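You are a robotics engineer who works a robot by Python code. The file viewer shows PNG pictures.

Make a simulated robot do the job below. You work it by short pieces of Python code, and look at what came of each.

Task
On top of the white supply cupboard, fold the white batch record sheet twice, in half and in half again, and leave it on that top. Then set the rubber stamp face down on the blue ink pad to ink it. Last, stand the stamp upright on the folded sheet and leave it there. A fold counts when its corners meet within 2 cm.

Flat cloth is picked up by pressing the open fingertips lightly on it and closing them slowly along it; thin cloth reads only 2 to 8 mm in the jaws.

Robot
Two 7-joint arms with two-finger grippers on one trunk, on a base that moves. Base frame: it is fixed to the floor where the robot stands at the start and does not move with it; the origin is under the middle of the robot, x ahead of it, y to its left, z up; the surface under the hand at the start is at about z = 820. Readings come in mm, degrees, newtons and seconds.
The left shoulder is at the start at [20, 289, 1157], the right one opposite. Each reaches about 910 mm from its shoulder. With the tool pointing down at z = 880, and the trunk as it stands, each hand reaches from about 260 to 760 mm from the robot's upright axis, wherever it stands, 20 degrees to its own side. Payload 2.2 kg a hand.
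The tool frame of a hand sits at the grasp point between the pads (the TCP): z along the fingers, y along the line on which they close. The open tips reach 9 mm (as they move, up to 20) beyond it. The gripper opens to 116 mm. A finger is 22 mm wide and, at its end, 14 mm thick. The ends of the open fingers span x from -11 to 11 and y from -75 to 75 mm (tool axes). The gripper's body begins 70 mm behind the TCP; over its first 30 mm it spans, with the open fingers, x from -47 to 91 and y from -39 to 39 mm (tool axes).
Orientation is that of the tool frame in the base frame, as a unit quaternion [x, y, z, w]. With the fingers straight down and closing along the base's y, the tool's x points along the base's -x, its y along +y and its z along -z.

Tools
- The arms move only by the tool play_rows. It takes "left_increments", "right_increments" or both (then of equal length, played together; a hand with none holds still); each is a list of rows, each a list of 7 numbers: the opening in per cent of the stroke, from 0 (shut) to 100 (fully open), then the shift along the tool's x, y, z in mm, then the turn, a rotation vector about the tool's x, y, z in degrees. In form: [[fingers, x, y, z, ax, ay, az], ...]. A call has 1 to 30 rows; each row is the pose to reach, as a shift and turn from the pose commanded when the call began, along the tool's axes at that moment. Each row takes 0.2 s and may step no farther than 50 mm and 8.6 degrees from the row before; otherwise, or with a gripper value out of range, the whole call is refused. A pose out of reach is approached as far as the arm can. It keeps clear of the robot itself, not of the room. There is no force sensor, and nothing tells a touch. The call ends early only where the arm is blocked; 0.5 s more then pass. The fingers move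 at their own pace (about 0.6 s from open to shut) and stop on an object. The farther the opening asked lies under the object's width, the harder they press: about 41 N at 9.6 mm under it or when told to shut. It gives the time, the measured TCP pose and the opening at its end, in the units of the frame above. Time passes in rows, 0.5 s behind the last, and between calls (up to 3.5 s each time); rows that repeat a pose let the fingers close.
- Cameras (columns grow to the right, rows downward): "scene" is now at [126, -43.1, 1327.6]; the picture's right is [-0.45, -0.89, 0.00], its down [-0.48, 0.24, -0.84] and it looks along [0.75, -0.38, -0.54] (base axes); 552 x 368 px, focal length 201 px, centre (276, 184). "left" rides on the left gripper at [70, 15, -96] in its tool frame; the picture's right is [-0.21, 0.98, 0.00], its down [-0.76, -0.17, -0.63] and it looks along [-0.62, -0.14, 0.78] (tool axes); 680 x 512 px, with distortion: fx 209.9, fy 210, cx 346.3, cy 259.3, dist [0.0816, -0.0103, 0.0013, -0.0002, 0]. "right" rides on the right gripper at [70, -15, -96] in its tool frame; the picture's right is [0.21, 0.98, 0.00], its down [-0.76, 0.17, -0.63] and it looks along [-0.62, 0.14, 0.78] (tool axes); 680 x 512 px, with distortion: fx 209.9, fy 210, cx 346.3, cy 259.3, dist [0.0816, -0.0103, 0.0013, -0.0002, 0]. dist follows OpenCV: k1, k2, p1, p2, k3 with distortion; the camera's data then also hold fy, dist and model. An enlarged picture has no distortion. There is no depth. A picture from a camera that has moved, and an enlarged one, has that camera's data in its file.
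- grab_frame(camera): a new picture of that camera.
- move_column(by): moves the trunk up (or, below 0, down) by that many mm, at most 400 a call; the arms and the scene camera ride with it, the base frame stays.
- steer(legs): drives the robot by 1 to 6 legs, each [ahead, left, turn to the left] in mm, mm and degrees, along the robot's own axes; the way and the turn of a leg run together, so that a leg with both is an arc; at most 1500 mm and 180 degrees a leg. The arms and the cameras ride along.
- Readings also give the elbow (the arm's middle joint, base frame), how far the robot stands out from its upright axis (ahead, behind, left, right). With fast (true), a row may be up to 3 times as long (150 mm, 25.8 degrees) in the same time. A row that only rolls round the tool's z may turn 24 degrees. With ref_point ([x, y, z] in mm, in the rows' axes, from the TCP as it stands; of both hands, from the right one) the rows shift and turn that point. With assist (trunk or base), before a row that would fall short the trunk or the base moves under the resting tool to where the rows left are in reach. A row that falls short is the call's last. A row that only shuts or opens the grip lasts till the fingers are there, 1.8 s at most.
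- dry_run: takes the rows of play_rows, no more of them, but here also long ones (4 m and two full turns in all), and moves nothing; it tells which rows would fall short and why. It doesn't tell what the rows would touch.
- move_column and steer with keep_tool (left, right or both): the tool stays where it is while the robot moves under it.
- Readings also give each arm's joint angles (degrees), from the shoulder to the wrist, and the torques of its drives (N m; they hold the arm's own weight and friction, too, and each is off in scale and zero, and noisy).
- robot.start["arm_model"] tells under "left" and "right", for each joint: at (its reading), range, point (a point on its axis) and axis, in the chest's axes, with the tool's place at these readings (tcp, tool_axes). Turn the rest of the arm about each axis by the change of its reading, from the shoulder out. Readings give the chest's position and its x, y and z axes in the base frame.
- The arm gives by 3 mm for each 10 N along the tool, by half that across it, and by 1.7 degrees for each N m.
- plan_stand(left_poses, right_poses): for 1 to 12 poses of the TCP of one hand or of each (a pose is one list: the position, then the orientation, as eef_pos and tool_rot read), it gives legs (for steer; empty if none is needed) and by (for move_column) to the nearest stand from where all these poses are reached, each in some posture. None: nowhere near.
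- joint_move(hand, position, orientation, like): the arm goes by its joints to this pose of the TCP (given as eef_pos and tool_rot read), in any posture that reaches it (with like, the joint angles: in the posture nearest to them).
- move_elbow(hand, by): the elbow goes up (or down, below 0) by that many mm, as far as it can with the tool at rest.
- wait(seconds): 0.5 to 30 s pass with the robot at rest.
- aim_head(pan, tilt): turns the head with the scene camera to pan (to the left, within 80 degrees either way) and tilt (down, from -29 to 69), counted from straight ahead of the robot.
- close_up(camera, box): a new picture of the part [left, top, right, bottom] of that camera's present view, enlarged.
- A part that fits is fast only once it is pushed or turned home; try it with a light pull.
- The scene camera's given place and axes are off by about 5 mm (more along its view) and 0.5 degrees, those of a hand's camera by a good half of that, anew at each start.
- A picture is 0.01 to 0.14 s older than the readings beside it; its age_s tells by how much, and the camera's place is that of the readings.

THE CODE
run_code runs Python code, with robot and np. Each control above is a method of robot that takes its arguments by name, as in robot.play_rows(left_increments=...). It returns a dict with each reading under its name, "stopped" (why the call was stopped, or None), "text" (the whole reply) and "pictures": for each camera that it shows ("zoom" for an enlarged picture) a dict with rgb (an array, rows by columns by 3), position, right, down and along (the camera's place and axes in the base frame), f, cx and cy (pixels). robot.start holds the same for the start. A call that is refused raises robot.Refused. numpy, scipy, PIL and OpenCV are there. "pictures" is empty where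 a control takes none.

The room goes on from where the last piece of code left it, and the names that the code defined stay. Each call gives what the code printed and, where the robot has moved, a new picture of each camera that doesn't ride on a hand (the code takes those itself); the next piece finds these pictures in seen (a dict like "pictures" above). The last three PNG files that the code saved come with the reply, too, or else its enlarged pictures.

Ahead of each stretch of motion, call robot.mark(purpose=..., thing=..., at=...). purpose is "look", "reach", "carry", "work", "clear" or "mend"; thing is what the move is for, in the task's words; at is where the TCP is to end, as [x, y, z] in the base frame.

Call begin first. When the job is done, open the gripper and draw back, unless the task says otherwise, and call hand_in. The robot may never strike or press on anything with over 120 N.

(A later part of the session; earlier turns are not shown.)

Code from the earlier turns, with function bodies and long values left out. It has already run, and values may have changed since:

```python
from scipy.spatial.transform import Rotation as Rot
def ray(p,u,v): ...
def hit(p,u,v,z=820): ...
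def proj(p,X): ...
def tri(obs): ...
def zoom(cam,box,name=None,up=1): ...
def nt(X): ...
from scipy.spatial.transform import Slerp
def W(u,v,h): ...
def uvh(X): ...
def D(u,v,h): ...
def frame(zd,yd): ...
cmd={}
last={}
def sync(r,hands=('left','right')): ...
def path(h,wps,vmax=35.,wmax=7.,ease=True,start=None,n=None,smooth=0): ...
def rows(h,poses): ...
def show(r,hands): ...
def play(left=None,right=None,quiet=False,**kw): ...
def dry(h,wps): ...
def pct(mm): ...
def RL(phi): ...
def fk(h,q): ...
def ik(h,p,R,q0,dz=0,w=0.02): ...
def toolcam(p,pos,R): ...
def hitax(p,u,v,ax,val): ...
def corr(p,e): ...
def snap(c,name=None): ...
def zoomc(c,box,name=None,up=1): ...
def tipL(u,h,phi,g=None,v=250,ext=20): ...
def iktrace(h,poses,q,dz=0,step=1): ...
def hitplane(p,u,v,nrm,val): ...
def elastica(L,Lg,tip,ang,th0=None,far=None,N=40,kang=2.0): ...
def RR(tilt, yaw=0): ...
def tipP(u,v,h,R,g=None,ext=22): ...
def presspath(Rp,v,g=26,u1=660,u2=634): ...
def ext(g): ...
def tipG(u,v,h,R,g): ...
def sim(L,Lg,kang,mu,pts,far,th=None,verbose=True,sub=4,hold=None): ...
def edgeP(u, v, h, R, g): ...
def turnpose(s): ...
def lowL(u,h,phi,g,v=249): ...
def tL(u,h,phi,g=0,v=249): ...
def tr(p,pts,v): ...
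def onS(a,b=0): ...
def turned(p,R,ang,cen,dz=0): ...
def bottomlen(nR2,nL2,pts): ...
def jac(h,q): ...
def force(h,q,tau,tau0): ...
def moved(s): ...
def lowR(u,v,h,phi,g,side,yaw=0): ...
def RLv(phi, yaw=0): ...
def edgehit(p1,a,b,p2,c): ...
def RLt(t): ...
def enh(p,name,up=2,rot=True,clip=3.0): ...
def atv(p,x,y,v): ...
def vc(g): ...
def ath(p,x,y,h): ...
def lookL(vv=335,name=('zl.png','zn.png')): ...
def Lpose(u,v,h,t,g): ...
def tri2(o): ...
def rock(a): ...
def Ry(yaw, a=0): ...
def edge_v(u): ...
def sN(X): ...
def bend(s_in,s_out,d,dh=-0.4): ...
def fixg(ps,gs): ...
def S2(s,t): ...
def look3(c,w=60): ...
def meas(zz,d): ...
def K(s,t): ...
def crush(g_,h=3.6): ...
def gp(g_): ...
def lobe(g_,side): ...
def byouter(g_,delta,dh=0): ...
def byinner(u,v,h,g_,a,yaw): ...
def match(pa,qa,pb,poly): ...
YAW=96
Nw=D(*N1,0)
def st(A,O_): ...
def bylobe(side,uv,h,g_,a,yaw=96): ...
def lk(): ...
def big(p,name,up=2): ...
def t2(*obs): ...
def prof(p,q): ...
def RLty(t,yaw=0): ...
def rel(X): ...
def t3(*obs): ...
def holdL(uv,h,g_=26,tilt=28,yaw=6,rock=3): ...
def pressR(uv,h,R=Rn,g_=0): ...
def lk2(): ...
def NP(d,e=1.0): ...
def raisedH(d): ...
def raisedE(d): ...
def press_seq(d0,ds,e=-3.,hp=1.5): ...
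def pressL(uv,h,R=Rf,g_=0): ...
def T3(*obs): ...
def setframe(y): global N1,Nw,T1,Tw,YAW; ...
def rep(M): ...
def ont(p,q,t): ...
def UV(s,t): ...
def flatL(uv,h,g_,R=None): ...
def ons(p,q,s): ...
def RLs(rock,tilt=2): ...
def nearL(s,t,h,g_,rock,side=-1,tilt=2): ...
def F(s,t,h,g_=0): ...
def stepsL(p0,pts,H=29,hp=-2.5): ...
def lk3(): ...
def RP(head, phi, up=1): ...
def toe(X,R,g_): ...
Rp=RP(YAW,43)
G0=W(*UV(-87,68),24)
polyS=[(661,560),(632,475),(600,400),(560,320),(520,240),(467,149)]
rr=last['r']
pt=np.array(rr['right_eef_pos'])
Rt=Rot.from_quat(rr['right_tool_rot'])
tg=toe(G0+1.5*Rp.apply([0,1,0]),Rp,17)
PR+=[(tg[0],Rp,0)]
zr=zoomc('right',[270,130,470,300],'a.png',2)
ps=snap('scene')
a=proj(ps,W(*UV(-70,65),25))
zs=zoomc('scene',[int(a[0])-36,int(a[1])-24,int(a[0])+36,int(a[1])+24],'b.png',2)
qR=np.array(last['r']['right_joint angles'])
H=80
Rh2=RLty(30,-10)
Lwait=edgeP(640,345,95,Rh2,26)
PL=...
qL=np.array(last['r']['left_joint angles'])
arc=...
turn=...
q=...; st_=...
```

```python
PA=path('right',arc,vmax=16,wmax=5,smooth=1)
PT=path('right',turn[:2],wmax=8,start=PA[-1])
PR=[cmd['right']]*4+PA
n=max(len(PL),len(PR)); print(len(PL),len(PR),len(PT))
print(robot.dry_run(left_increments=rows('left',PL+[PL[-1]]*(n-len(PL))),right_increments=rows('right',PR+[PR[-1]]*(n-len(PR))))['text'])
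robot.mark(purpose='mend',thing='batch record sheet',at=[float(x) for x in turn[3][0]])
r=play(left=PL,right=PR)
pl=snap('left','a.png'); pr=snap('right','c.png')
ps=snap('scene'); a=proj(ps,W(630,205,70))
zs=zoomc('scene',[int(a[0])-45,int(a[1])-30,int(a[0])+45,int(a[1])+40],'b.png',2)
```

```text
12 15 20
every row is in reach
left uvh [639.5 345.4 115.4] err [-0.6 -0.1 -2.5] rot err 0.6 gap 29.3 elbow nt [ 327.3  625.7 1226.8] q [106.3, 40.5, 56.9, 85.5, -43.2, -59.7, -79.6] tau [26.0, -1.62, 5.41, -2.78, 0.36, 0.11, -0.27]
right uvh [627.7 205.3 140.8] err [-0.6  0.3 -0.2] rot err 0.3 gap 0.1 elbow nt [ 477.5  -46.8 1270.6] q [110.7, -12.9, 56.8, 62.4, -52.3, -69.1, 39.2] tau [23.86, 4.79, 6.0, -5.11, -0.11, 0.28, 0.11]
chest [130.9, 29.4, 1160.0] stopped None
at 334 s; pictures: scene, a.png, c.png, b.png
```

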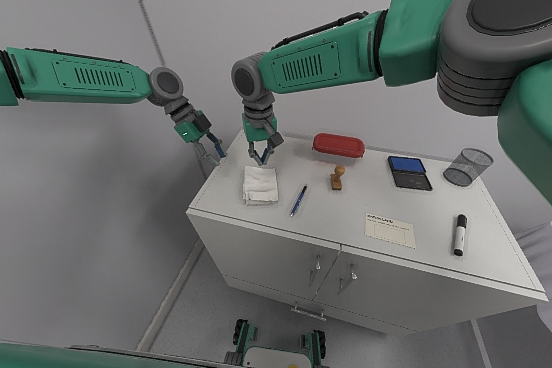

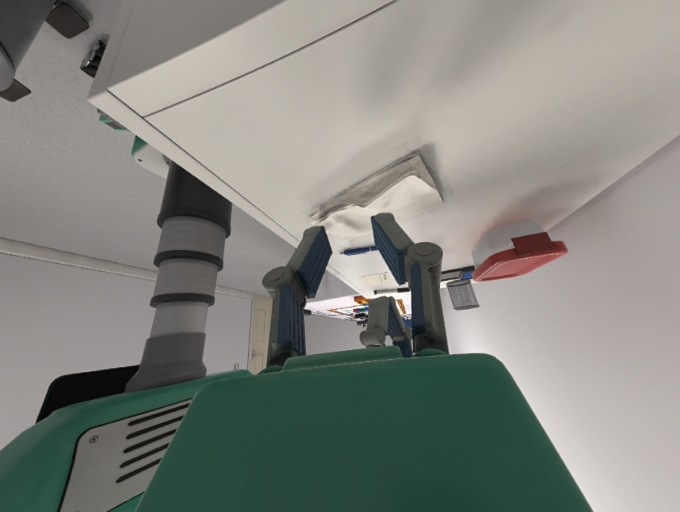

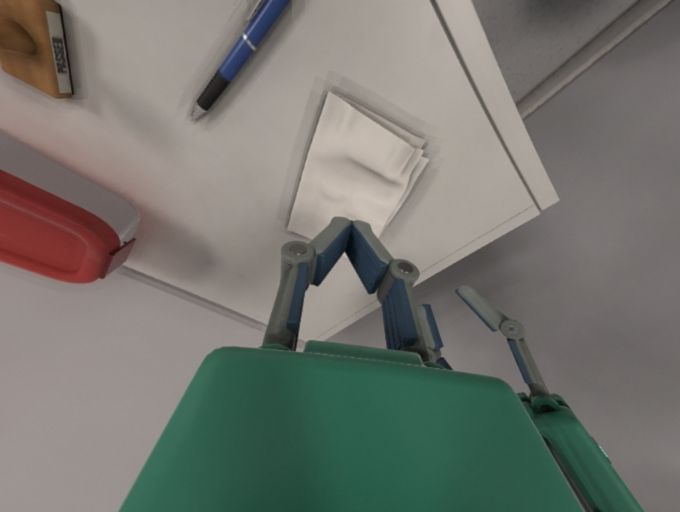

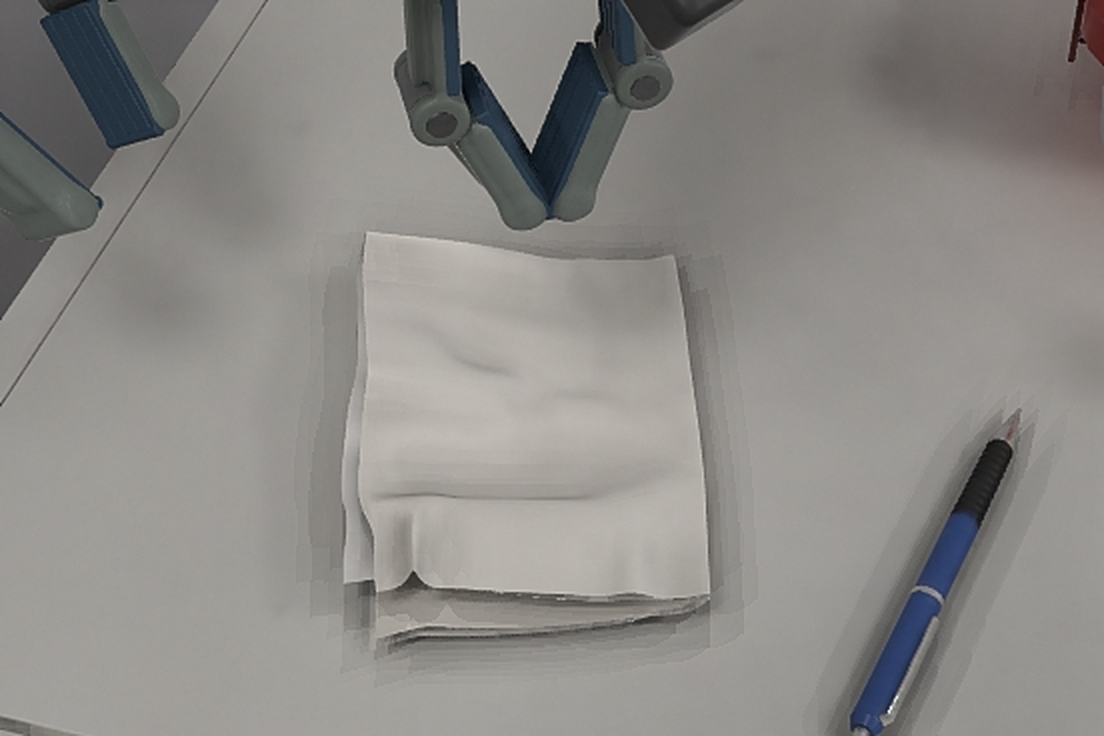

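```python
za=zoomc('left',[295,135,460,250],'a.png',2)
zr=zoomc('right',[270,70,450,250],'c.png',2)
ps=snap('scene'); a=proj(ps,W(630,215,15))
zs=zoomc('scene',[int(a[0])-33,int(a[1])-20,int(a[0])+33,int(a[1])+24],'b.png',2); enh(zs,'b.png')
```

```text
at 334 s; pictures: a.png, c.png, b.png
```

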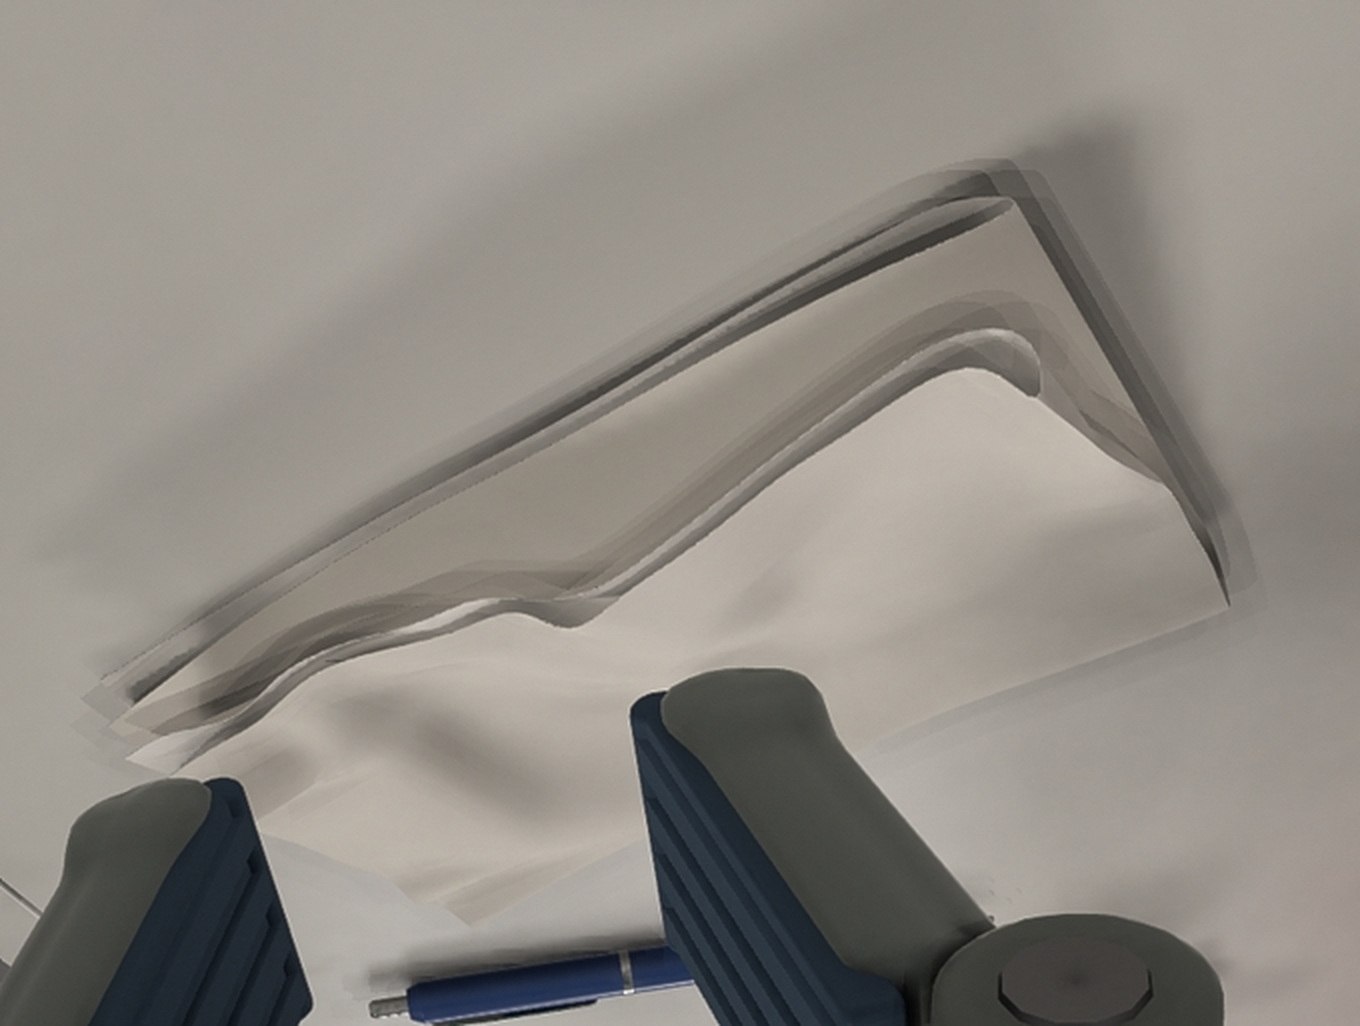

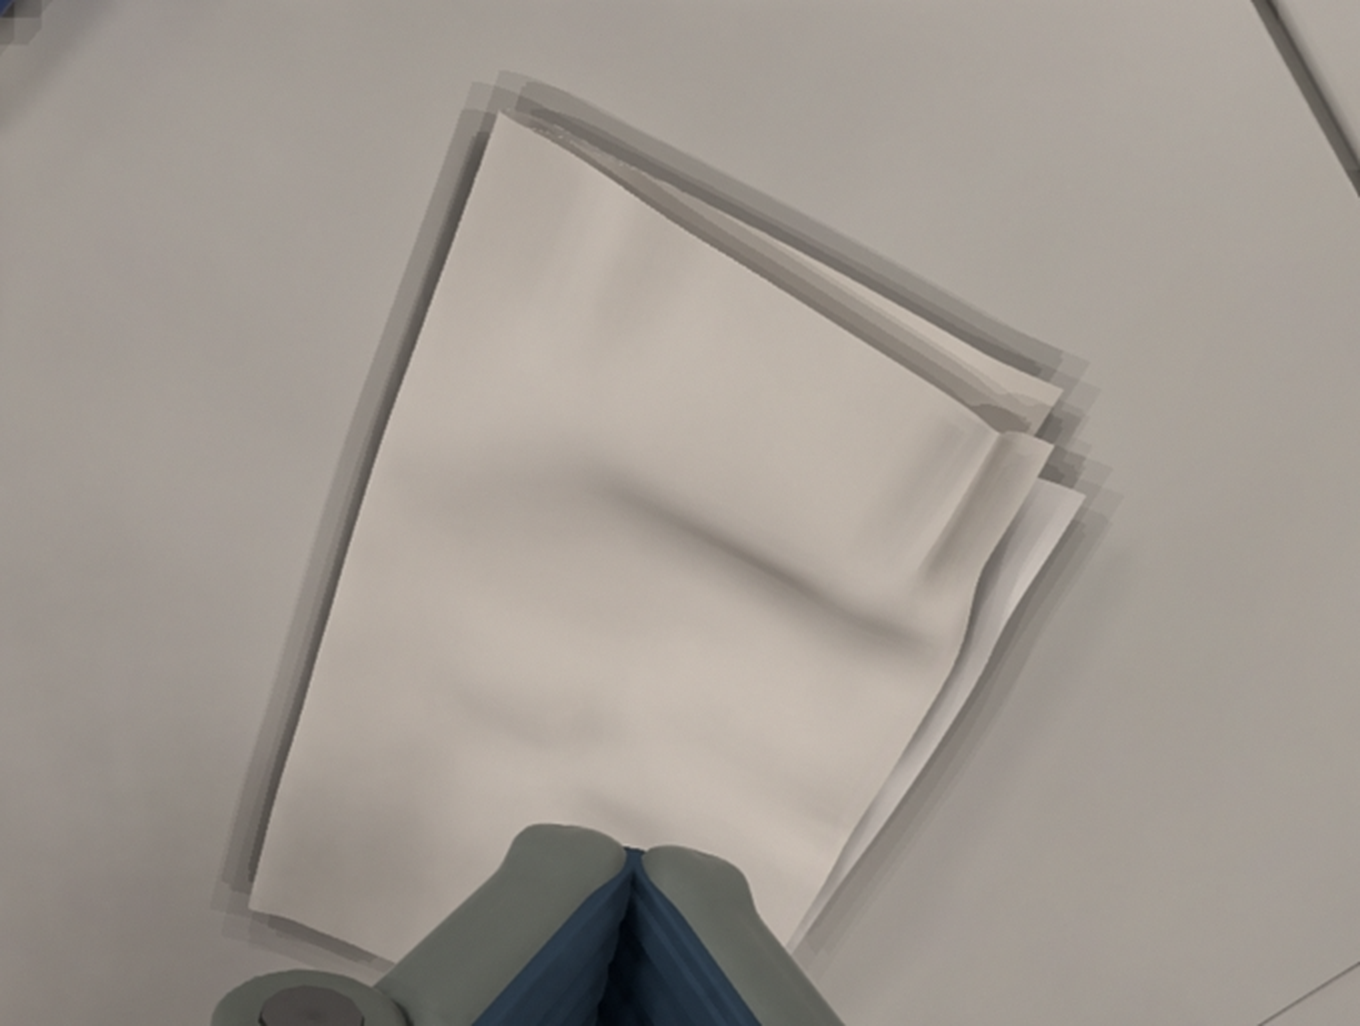

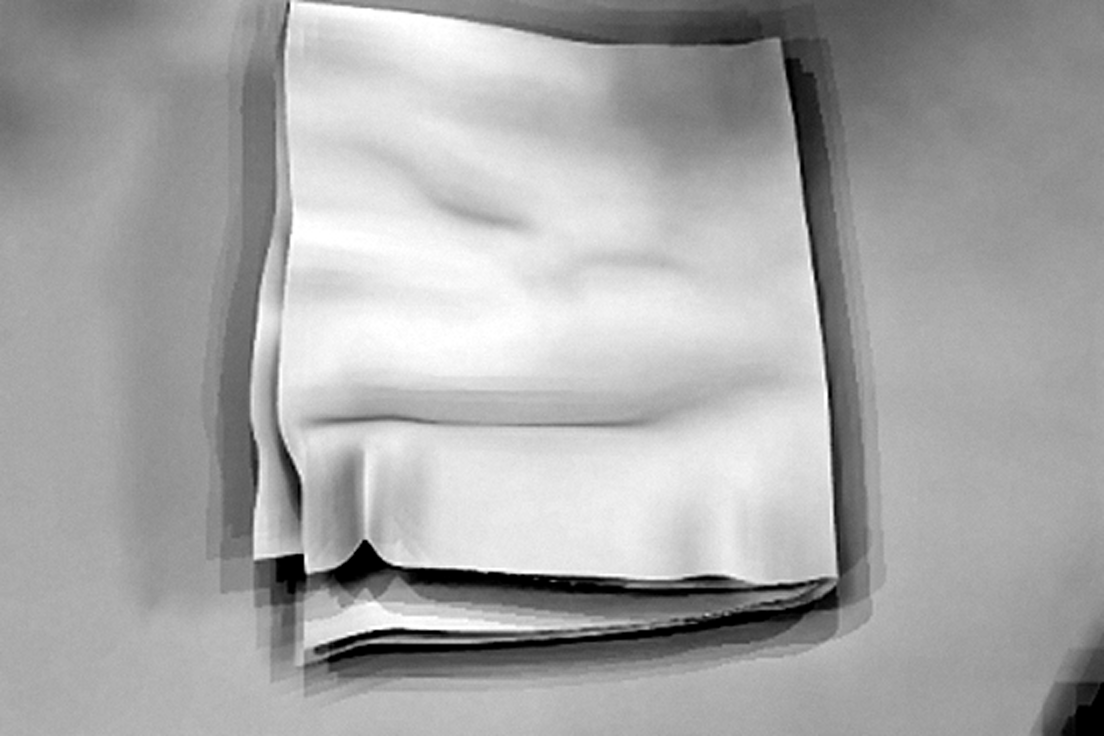

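```python
pts=dict(L1=[(za,(96,682)),(zs,(303,667))],L2=[(za,(122,716)),(zs,(304,651)),(zr,(1062,391))],L3=[(za,(126,758)),(zs,(254,559)),(zr,(1085,496))],L4=[(zs,(306,574)),(zr,(1054,445))],
 ap4=[(zs,(366,539)),(zr,(1002,433))],nose=[(za,(471,926)),(zs,(836,577)),(zr,(499,111))],nosefar=[(za,(1229,606)),(zs,(779,38)),(zr,(250,909))],fartop=[(za,(1035,397)),(zs,(292,2))])
M={}
for n,o in pts.items(): M[n],e_=T3(*o); print(n,e_)
M['farbot']=hit(za,1014/2,203/2,816+6)
d=uvh(M['farbot'])-uvh(M['L1']); y=np.degrees(np.arctan2(d[1],d[0])); print(y); setframe(round(y)+90); rep(M)
O3=M['L1']; O=uvh(O3)[:2]
polyR=[(1054,445),(1010,525),(978,580),(965,640),(940,695),(880,785),(820,890),(790,948)]
for q in [(250,720),(330,662),(420,642),(510,614),(570,628),(620,597),(720,520),(820,445),(900,398)]:
    b=match(za,q,zr,polyR); print('L4 edge',rel(b[1]),round(b[0],1))
```

```text
L1 [0.6, 0.6]
L2 [2.5, 2.1, 0.6]
L3 [1.3, 1.6, 0.4]
L4 [0.1, 0.1]
ap4 [0.0, 0.0]
nose [0.7, 1.0, 0.5]
nosefar [1.4, 1.0, 0.6]
fartop [1.3, 1.3]
13.895738127016479
L1 [556.7 244.    3.3] s,t,dh [0. 0. 0.]
L2 [558.1 242.7   8.7] s,t,dh [-1.6  1.   5.4]
L3 [565.2 252.6  23.5] s,t,dh [ 6.2 10.2 20.2]
L4 [564.  244.1  20.7] s,t,dh [-1.7  7.1 17.4]
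ap4 [568.3 233.7  28.1] s,t,dh [-12.8   8.7  24.7]
nose [586.  152.5  16.2] s,t,dh [-95.9   6.2  12.9]
nosefar [723.3 190.4  13.6] s,t,dh [-92.3 148.6  10.3]
fartop [693.5 283.3  34.5] s,t,dh [  5.  142.2  31.2]
farbot [698.5 279.1   6. ] s,t,dh [ -0.3 146.1   2.7]
{'L1L2': 5.7, 'L1L3': 23.5, 'L1L4': 18.8, 'L2L3': 19.1, 'L2L4': 13.4, 'L3L4': 9.0}
L4 edge [-0.7 29.7 23.3] 0.0
L4 edge [ 4.2 48.2 24.5] 0.4
L4 edge [ 3.  62.  27.2] 0.2
L4 edge [ 2.9 75.4 29.3] 0.6
L4 edge [ 1.5 83.  34.4] 0.2
L4 edge [ 2.6 91.1 34.3] 0.2
L4 edge [  4.2 103.   29.9] 5.8
L4 edge [  5.2 111.5  24.1] 16.8
L4 edge [  5.8 117.6  21.1] 25.4
at 334 s; pictures: none, as the robot has not moved
```

```python
Rg=RR(30,66.5); SK=W(702,-19.5,57)
Rpre=(SK-80*Rg.apply([0,0,1]),Rg,52)
PR=path('right',[(W(660,60,150),Slerp([0,1],Rot.concatenate([cmd['right'][1],Rg]))(0.6),30),Rpre],vmax=28,wmax=7,smooth=2)
def edgeL(s,t,h,g_,tilt=30,rock=0):
    R=Rot.from_rotvec(np.radians(rock)*Nw)*RLty(tilt,YAW-90); uv=UV(s,t)
    return (W(uv[0]+0.8,uv[1]+1.5,h)-R.apply([11,0,ext(g_)]),R,g_)
PL=[cmd['left']]*3+path('left',[edgeL(-22,87,48,38)],vmax=22,wmax=5)
PL+=path('left',[edgeL(-23,87,24,38),edgeL(-21,87,4,38)],vmax=9,start=PL[-1])
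n=max(len(PL),len(PR)); print(len(PL),len(PR))
print(robot.dry_run(left_increments=rows('left',PL+[PL[-1]]*(n-len(PL))),right_increments=rows('right',PR+[PR[-1]]*(n-len(PR))))['text'])
for p in PR: print(uvh(p[0]+p[1].apply([0,0,20])))
```

```text
17 12
every row is in reach
[631.8 190.9 121.9]
[636.6 172.6 123.1]
[642.3 150.3 124.7]
[648.3 126.4 126.4]
[654.3 102.2 128. ]
[660.2  78.2 128.6]
[666.   54.3 127.3]
[671.7  30.4 123.8]
[677.4   6.8 119.4]
[682.6 -15.2 115.2]
[686.8 -33.1 111.7]
[690. -47. 109.]
at 334 s; pictures: scene
```

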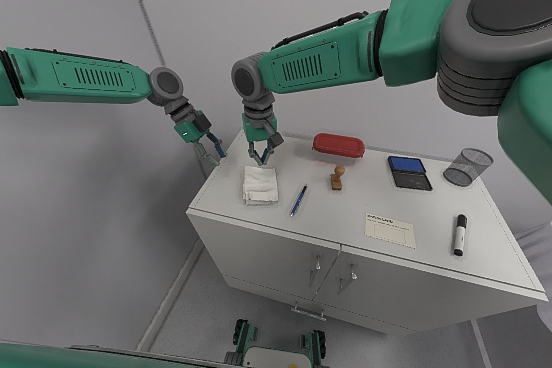

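```python
robot.mark(purpose='work',thing='batch record sheet',at=[float(x) for x in PL[-1][0]])
r=play(left=PL,right=PR)
def lk4():
    pl=snap('left'); P=np.array([proj(pl,W(*UV(s,t),h)) for s,t,h in [(15,-10,0),(15,160,0),(-10,-5,28),(0,155,28)]])
    za=zoomc('left',[max(0,int(P[:,0].min())-5),max(0,int(P[:,1].min())-8),min(679,int(P[:,0].max())+5),int(P[:,1].max())+15],'a.png',2)
    ps=snap('scene'); a=proj(ps,W(*UV(-40,70),15))
    zs=zoomc('scene',[int(a[0])-36,int(a[1])-24,int(a[0])+36,int(a[1])+24],'b.png',2); enh(zs,'b.png')
    pr=snap('right'); P=np.array([proj(pr,W(*UV(s,t),h)) for s,t,h in [(-100,0,0),(-100,150,0),(10,0,30),(10,150,30)]]); print(P.min(0),P.max(0))
    zr=zoomc('right',[int(P[:,0].min())-8,int(P[:,1].min())-8,int(P[:,0].max())+8,int(P[:,1].max())+8],'c.png',2)
    return za,zs,zr
za,zs,zr=lk4()
```

```text
left uvh [647.  244.7  27.3] err [ 0.1 -2.1  0.1] rot err 0.4 gap 42.8 elbow nt [ 378.2  567.2 1222.6] q [104.5, 27.9, 45.5, 92.3, -48.0, -27.8, -47.8] tau [23.45, -0.79, 2.83, -1.19, 0.06, -0.08, -0.26]
right uvh [684.7 -55.5 128.6] err [-1.4  0.7  2.3] rot err 0.3 gap 58.8 elbow nt [ 477.6 -366.5 1253.1] q [111.0, 38.8, 55.2, 100.3, -69.7, -37.2, -12.7] tau [21.44, -1.42, 9.71, -2.71, 0.04, 0.69, 0.16]
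chest [129.9, 25.8, 1160.3] stopped None
[360.8 228.4] [455.9 273.9]
at 338 s; pictures: scene, a.png, b.png, c.png
```

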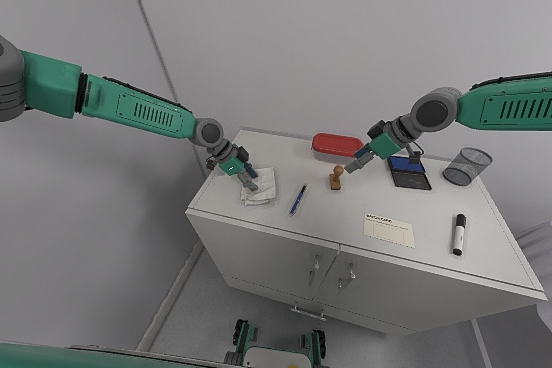

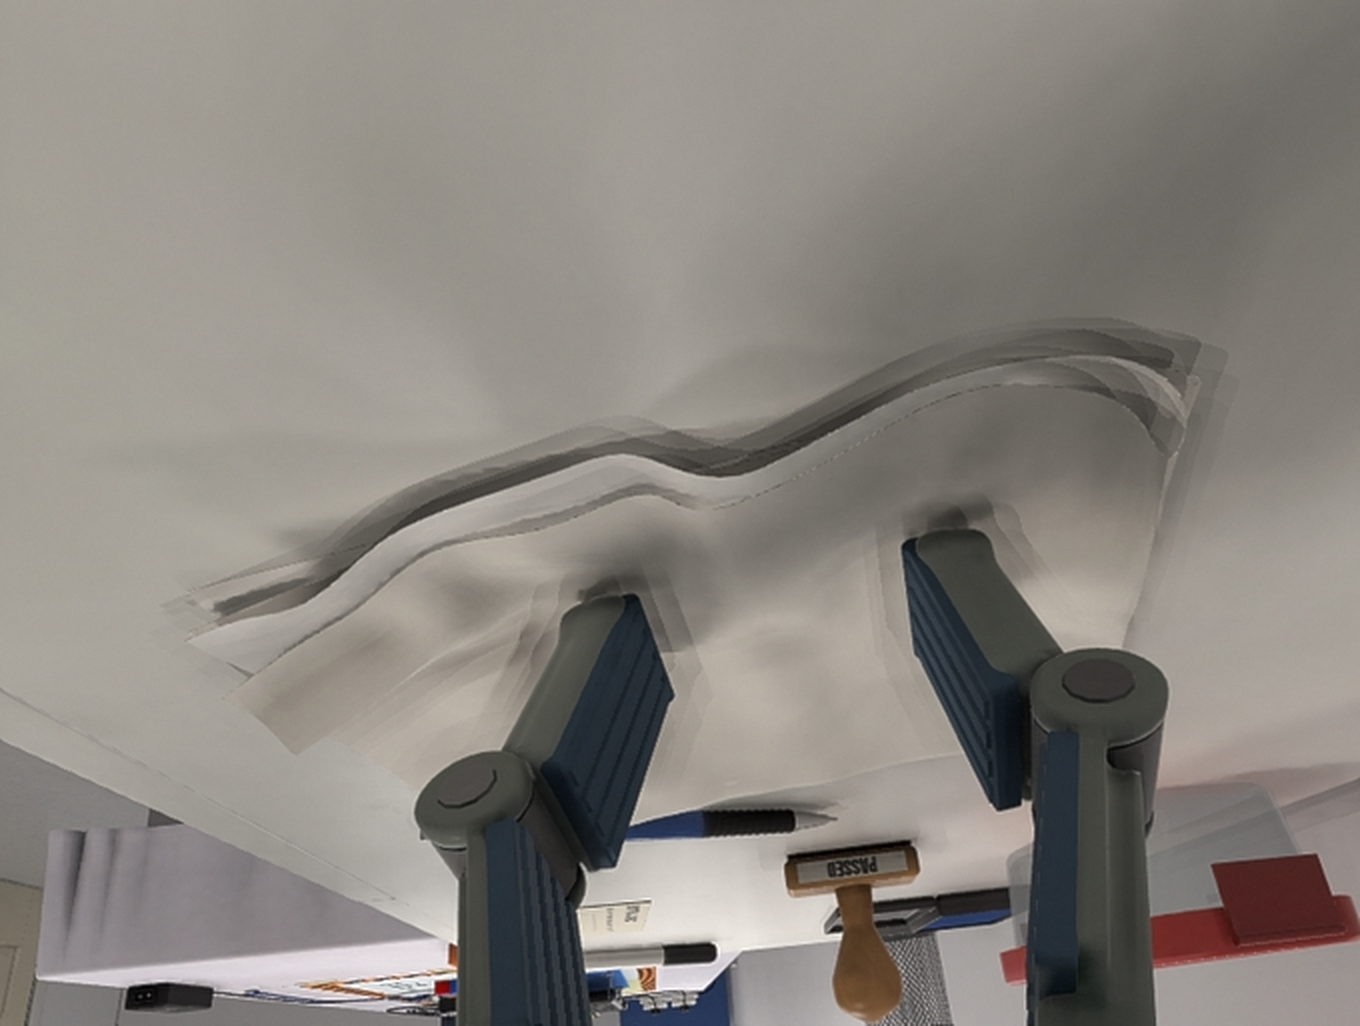

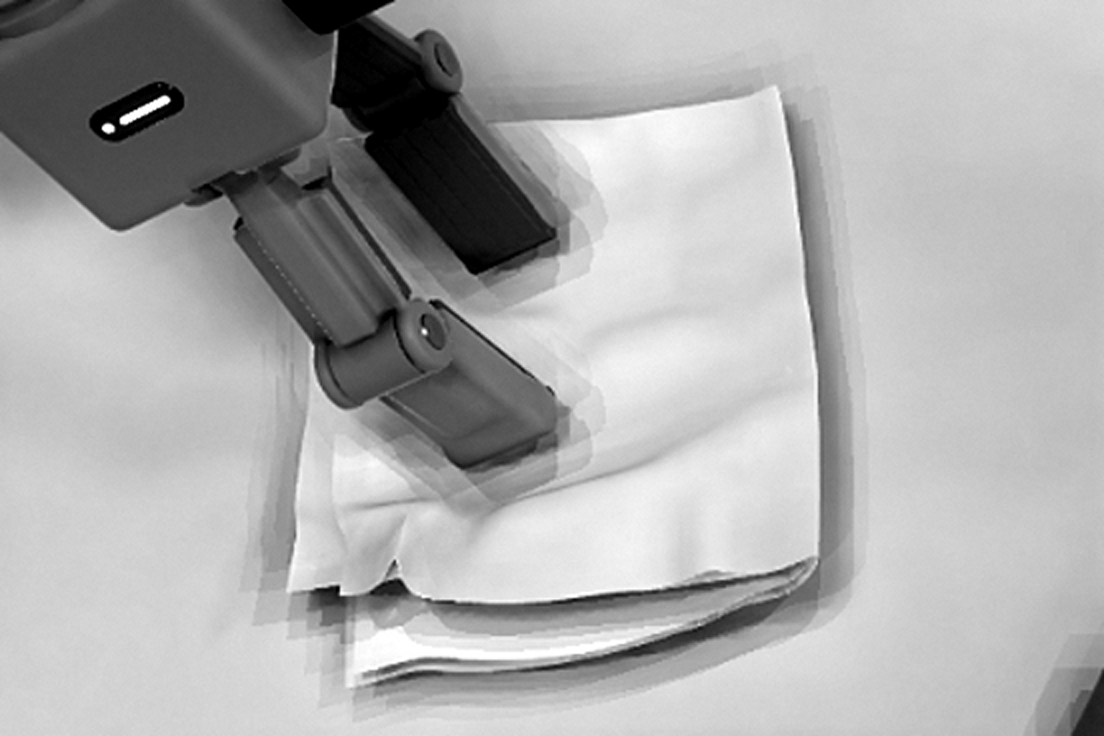

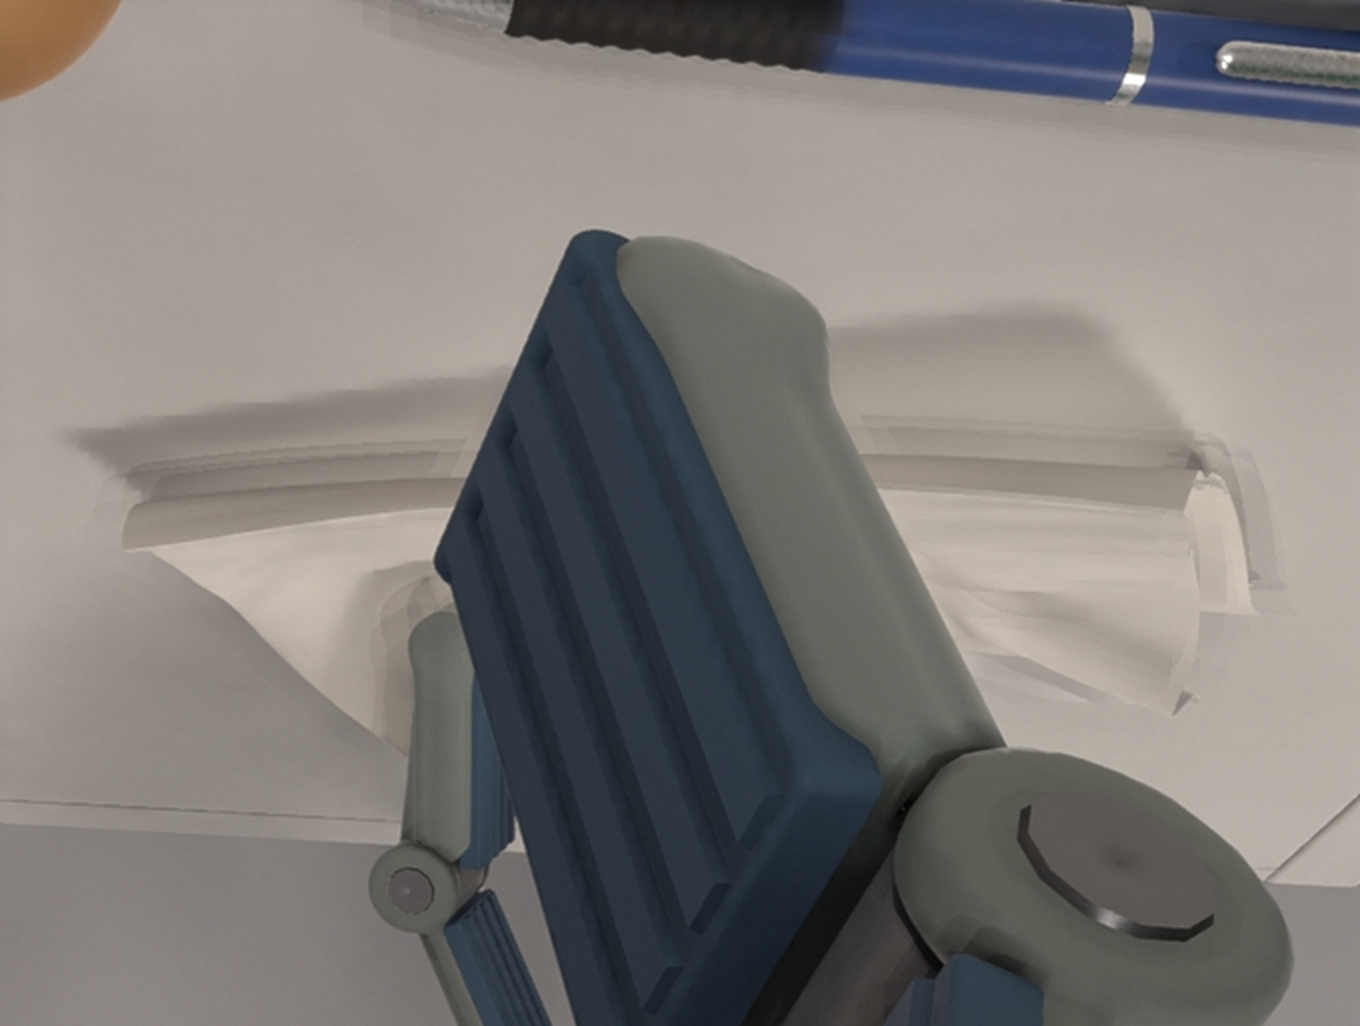

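```python
pts=dict(L1=[(za,(186,594)),(zs,(346,688))],L2=[(za,(200,615)),(zs,(352,675)),(zr,(1252,613))],L3=[(za,(186,640)),(zs,(288,592))],L4=[(za,(222,697)),(zs,(341,596))],
 ap4=[(za,(296,754)),(zs,(395,560)),(zr,(1175,716))],nose=[(zs,(818,557)),(zr,(1187,513))],nosefar=[(zs,(778,85)),(zr,(122,549))])
Mp={}
for n,o in pts.items(): Mp[n],e_=T3(*o); print(n,e_)
rep(Mp)
zb=zoomc('left',[int(proj(snap('left'),W(*UV(5,142),15))[0])-35,int(proj(snap('left'),W(*UV(5,142),15))[1])-30,min(679,int(proj(snap('left'),W(*UV(5,142),15))[0])+35),int(proj(snap('left'),W(*UV(5,142),15))[1])+25],'a.png',2); enh(zb,'a.png')
for s in (0,5,10): print(s,ons(za,(1175,455),s),ons(za,(1198,378),s))
```

```text
L1 [1.7, 1.7]
L2 [2.6, 1.9, 2.0]
L3 [1.6, 1.6]
L4 [1.6, 1.6]
ap4 [2.0, 1.6, 1.1]
nose [0.8, 0.8]
nosefar [1.2, 1.2]
L1 [557.8 245.6   2.5] s,t,dh [0. 0. 0.]
L2 [558.7 244.7   7.1] s,t,dh [-1.1  0.7  4.6]
L3 [567.5 258.6  17.7] s,t,dh [10.2 12.6 15.2]
L4 [566.3 247.1  21. ] s,t,dh [-0.6  8.6 18.5]
ap4 [572.1 237.6  27.8] s,t,dh [-11.2  11.9  25.3]
nose [585.  158.   30.9] s,t,dh [-91.6   5.1  28.4]
nosefar [723.9 194.1  20.8] s,t,dh [-90.2 148.7  18.3]
{'L1L2': 4.8, 'L1L3': 22.2, 'L1L4': 20.4, 'L2L3': 19.5, 'L2L4': 15.9, 'L3L4': 12.0}
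0 [  0.  143.8  13.5] [ -0.  149.5   2.9]
5 [  5.  141.5  16.8] [  5.  147.    6.8]
10 [ 10.  139.3  20.1] [ 10.  144.4  10.7]
at 338 s; pictures: a.png
```

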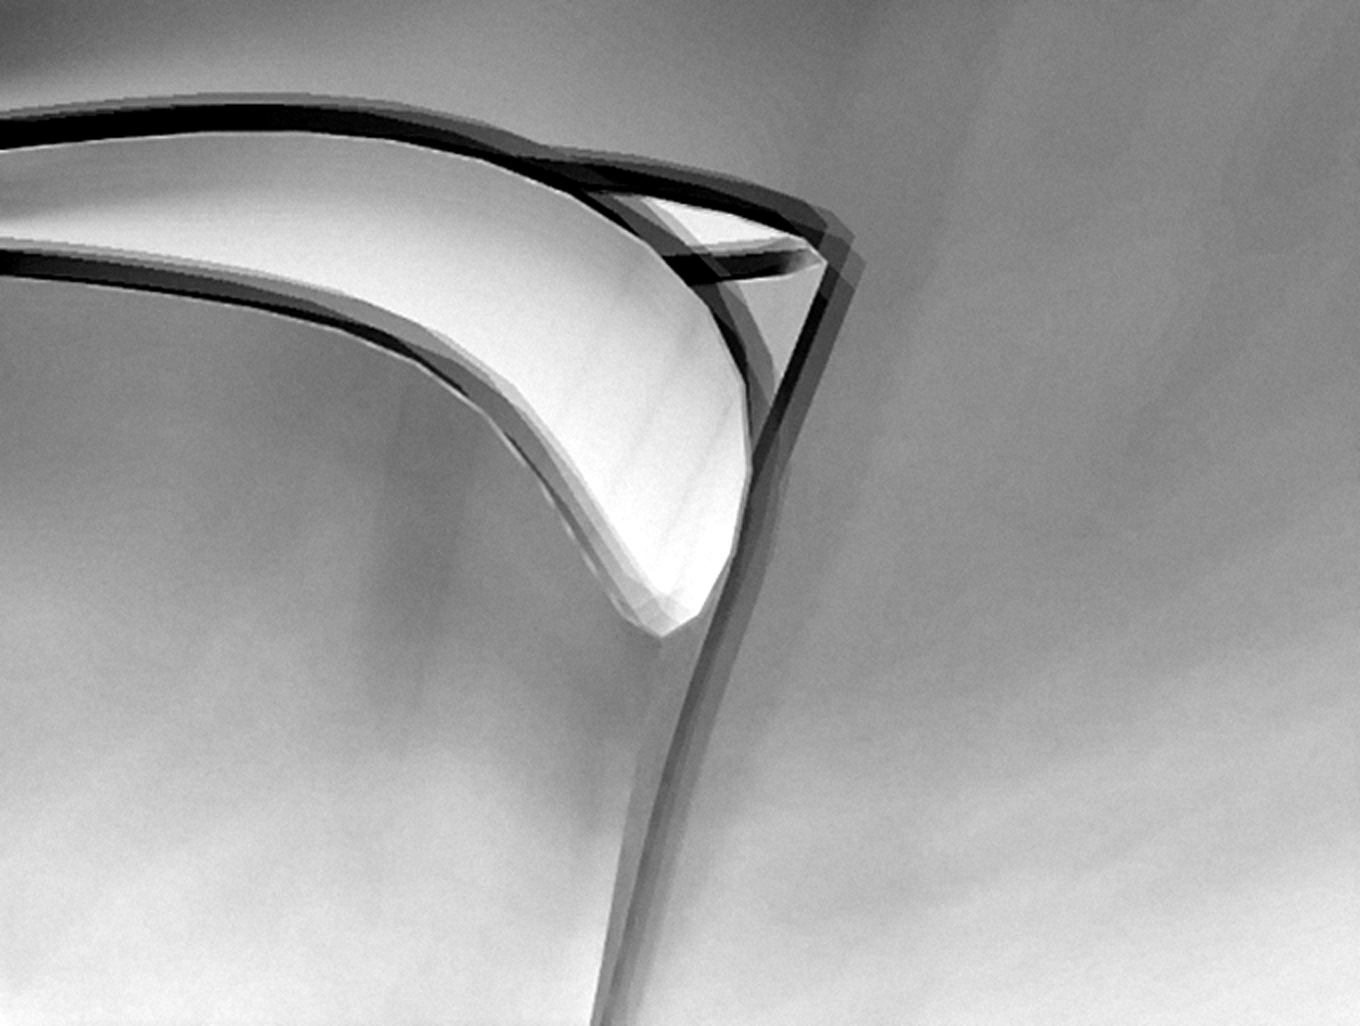

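```python
Rp=RP(98,40)
def GP(s,h,g_,t=72,R=None): return toe(W(*UV(s,t),h),R or Rp,g_)
pre=GP(-108,38,22)
mid=(W(672,30,135),Slerp([0,1],Rot.concatenate([cmd['right'][1],Rp]))(0.5),36)
PR=path('right',[mid,GP(-135,72,24),pre,GP(-96,26,22)],vmax=22,wmax=7,smooth=2)
print(len(PR),robot.dry_run(right_increments=rows('right',PR))['text'])
for p in PR: print(uvh(p[0]+p[1].apply([0,-28,12])),uvh(p[0]+p[1].apply([0,-39,-70])),uvh(p[0]+p[1].apply([0,0,-207])))
```

```text
15 every row is in reach
[712.  -53.  115.8] [707.1 -95.9 186.4] [ 646.9 -143.3  306.5]
[708.7 -41.9 114.8] [706.5 -86.7 184.3] [ 652.6 -134.7  307.1]
[704.4 -28.  113.8] [705.1 -75.3 181.7] [ 658.8 -124.5  307.1]
[699.7 -12.8 113.1] [703.  -62.7 179. ] [ 664.4 -113.7  306.3]
[694.7   2.8 111.9] [700.2 -49.8 175.5] [ 669.3 -103.2  303.9]
[689.7  18.5 108.2] [697.  -36.8 169.3] [673.6 -93.1 298. ]
[684.7  34.4 100.7] [693.4 -23.7 159. ] [677.4 -83.4 287.3]
[679.7  50.4  90.7] [689.5 -10.4 146. ] [680.5 -73.9 273.1]
[674.7  66.7  80.1] [685.    3.2 132.2] [682.6 -64.6 257.4]
[669.6  83.1  69.5] [679.9  17.1 118.3] [683.7 -55.4 240.9]
[664.2  99.1  57.9] [674.2  30.7 103.3] [683.5 -46.7 222.6]
[660.5 113.4  44.7] [670.2  44.2  88.9] [681.3 -34.9 206.9]
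[657.7 125.8  30.8] [667.4  56.6  75.1] [678.6 -22.5 193. ]
[655.3 135.9  19. ] [665.   66.7  63.3] [676.1 -12.4 181.3]
[653.3 143.8  10.2] [663.   74.6  54.5] [674.1  -4.5 172.4]
at 338 s; pictures: scene
```

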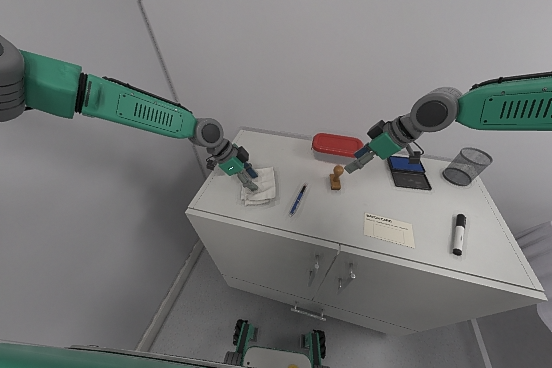

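```python
import inspect
print(cmd)
lk4()
```

```text
{'left': (array([692.4,  -3.8, 843.2]), Rotation.from_matrix(array([[ 0.1,  1. , -0.1],
                            [ 0.9, -0.1, -0.5],
                            [-0.5,  0. , -0.9]])), 38.0), 'right': (array([ 619.3, -300.5,  942.3]), Rotation.from_matrix(array([[-0.6, -0.7,  0.4],
                            [-0.6,  0.7,  0.4],
                            [-0.5, -0. , -0.9]])), 52.0)}
[360.8 228.4] [455.9 273.9]
at 338 s; pictures: a.png, b.png, c.png
```

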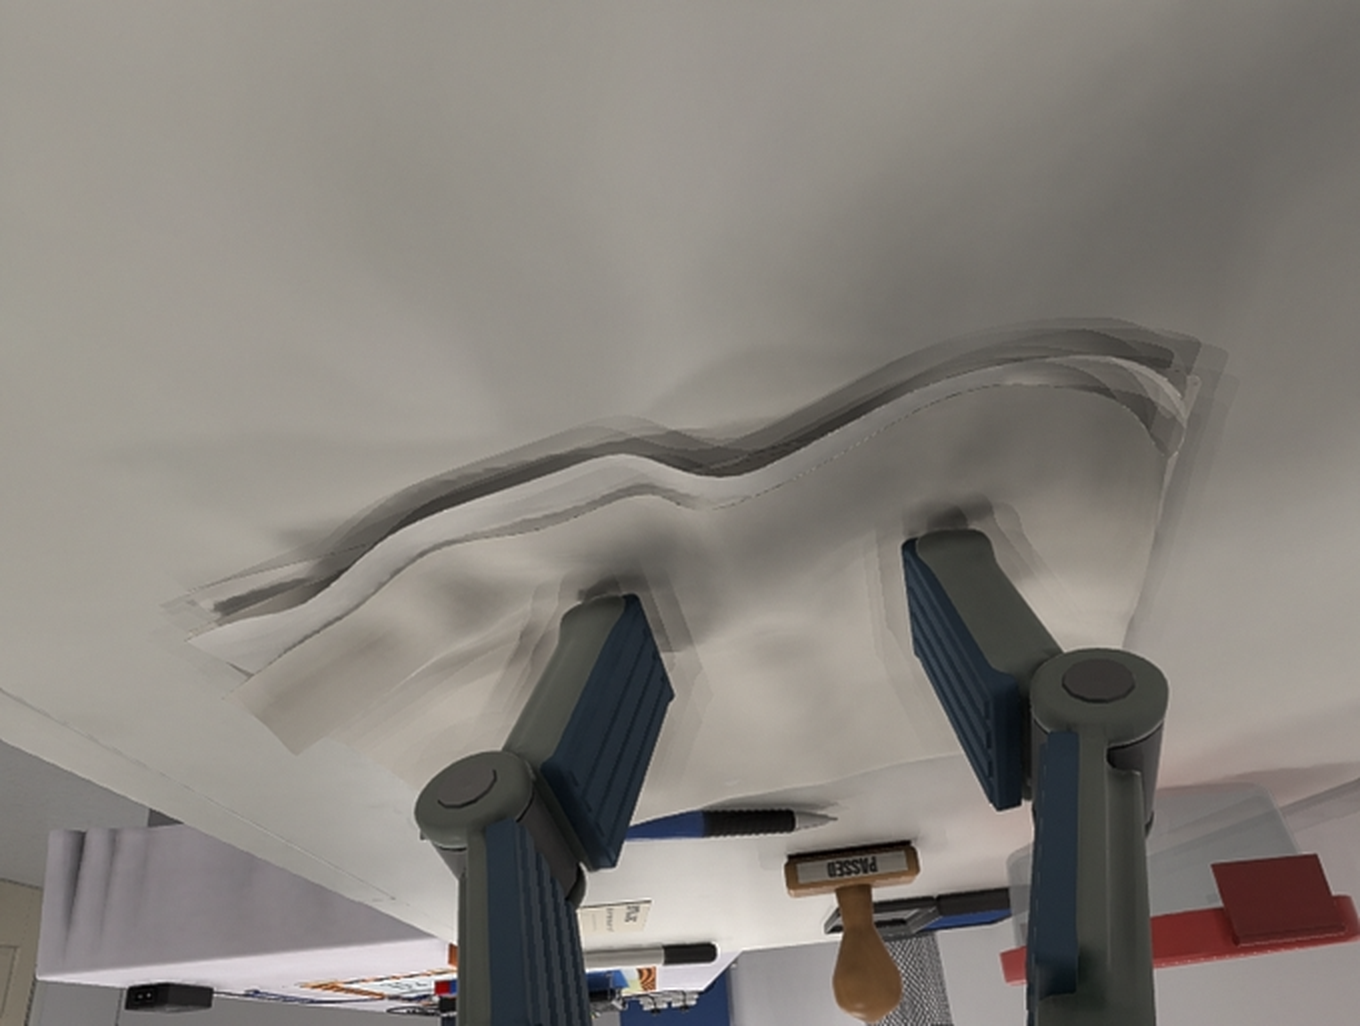

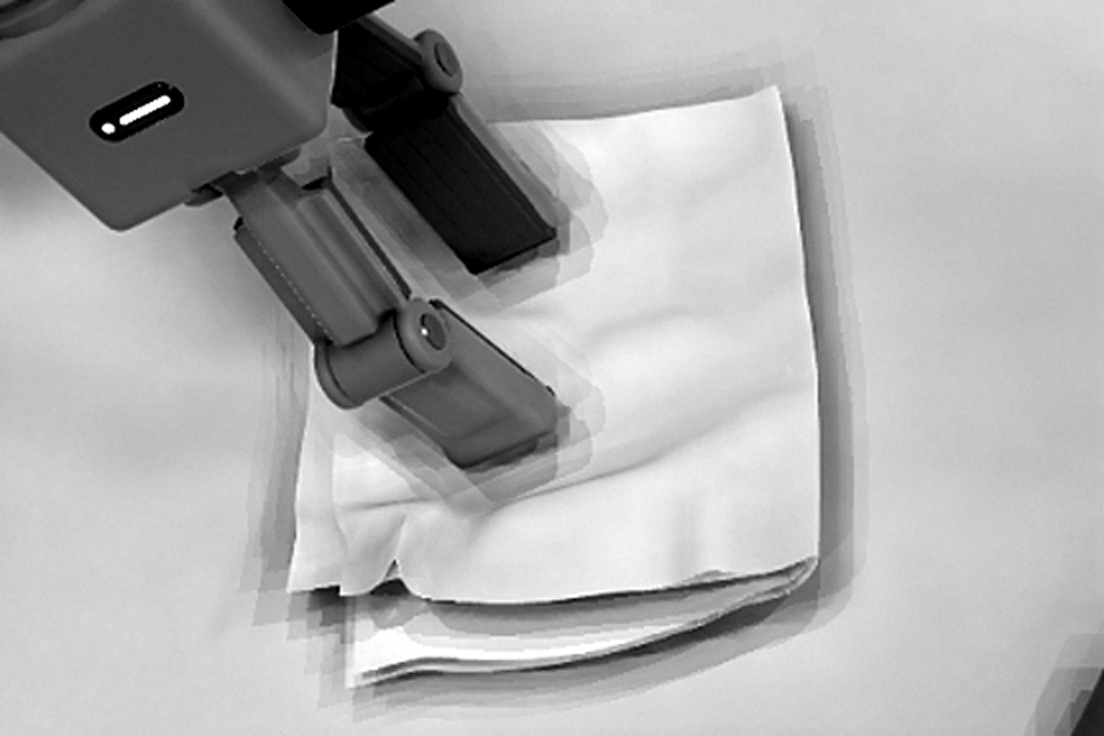

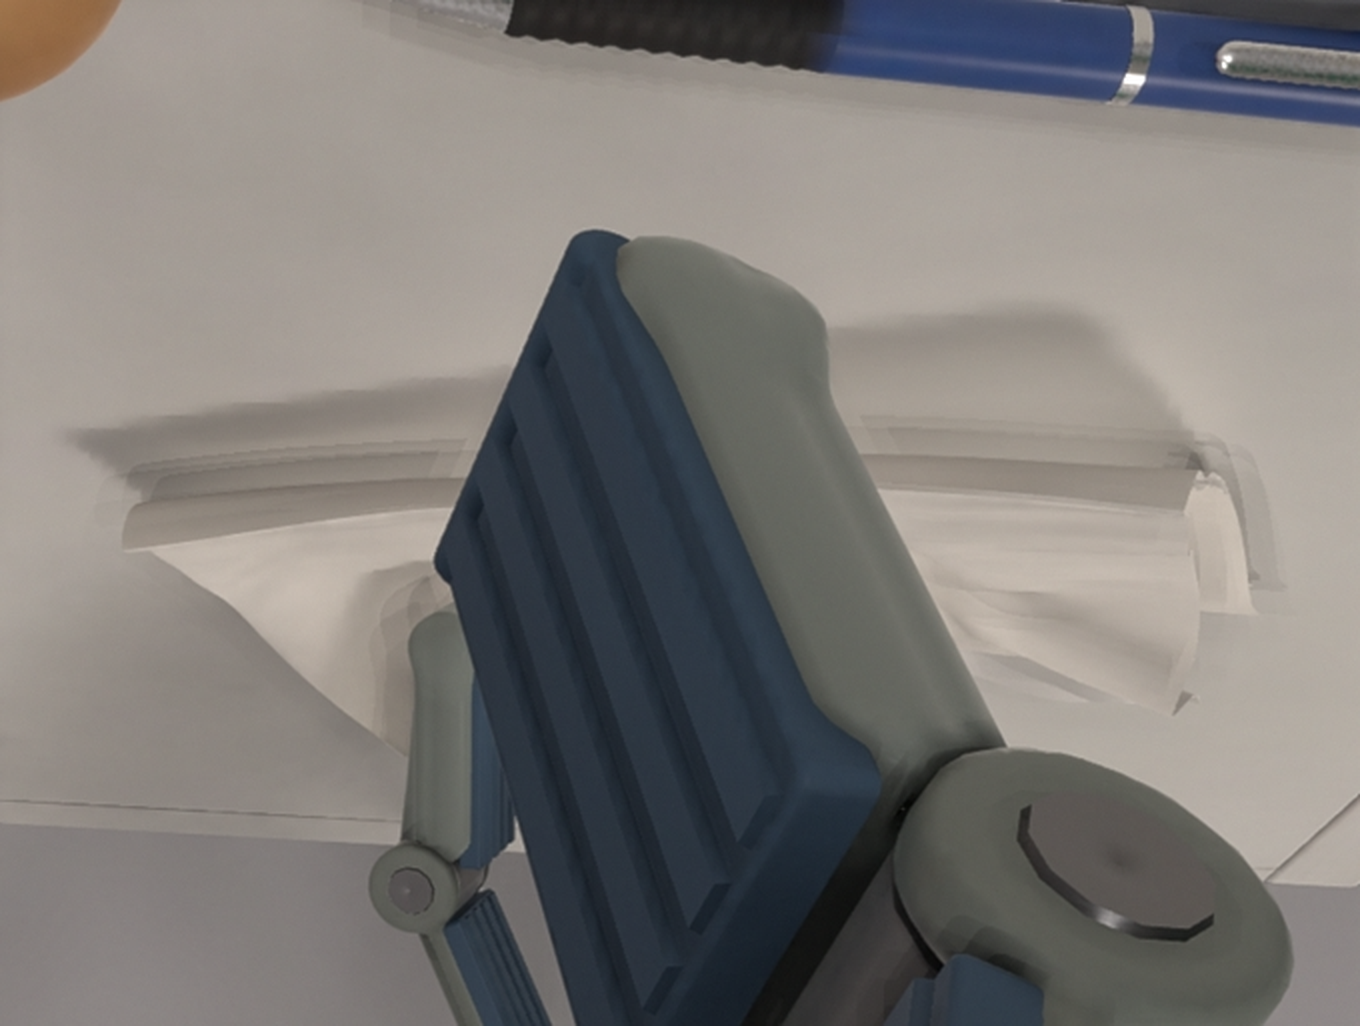

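```python
print(len(PR), uvh(PR[0][0]), uvh(PR[-1][0]), PR[-1][2])
d=robot.dry_run(right_increments=rows('right',PR)); print(d['text'][:400])
robot.mark(purpose='mend',thing='batch record sheet',at=[float(x) for x in PR[-1][0]])
r=play(right=PR)
ps=snap('scene'); a=proj(ps,W(*UV(-70,70),15))
zs=zoomc('scene',[int(a[0])-42,int(a[1])-28,int(a[0])+42,int(a[1])+28],'b.png',2); enh(zs,'b.png')
pr=snap('right','c0.png'); P=np.array([proj(pr,W(*UV(s,t),h)) for s,t,h in [(-100,0,0),(-100,150,0),(10,0,30),(10,150,30)]]); print(P.min(0),P.max(0))
zr=zoomc('right',[max(0,int(P[:,0].min())-8),max(0,int(P[:,1].min())-8),min(679,int(P[:,0].max())+8),min(511,int(P[:,1].max())+8)],'c.png',2)
```

```text
15 [684.5 -46.8 127.2] [652.  152.5  39.4] 22.0
every row is in reach
right uvh [650.9 153.9  39.1] err [-1.2  1.4 -0.3] rot err 0.1 gap 24.6 elbow nt [ 527.6 -232.4 1130.1] q [87.2, 17.4, 66.5, 77.4, -34.7, -32.1, 18.9] tau [24.62, 0.81, 9.55, -0.21, 0.49, 0.42, 0.13]
chest [129.6, 26.9, 1159.3] stopped None
[310.5  69.9] [468.  286.9]
at 343 s; pictures: scene, b.png, c0.png, c.png
```

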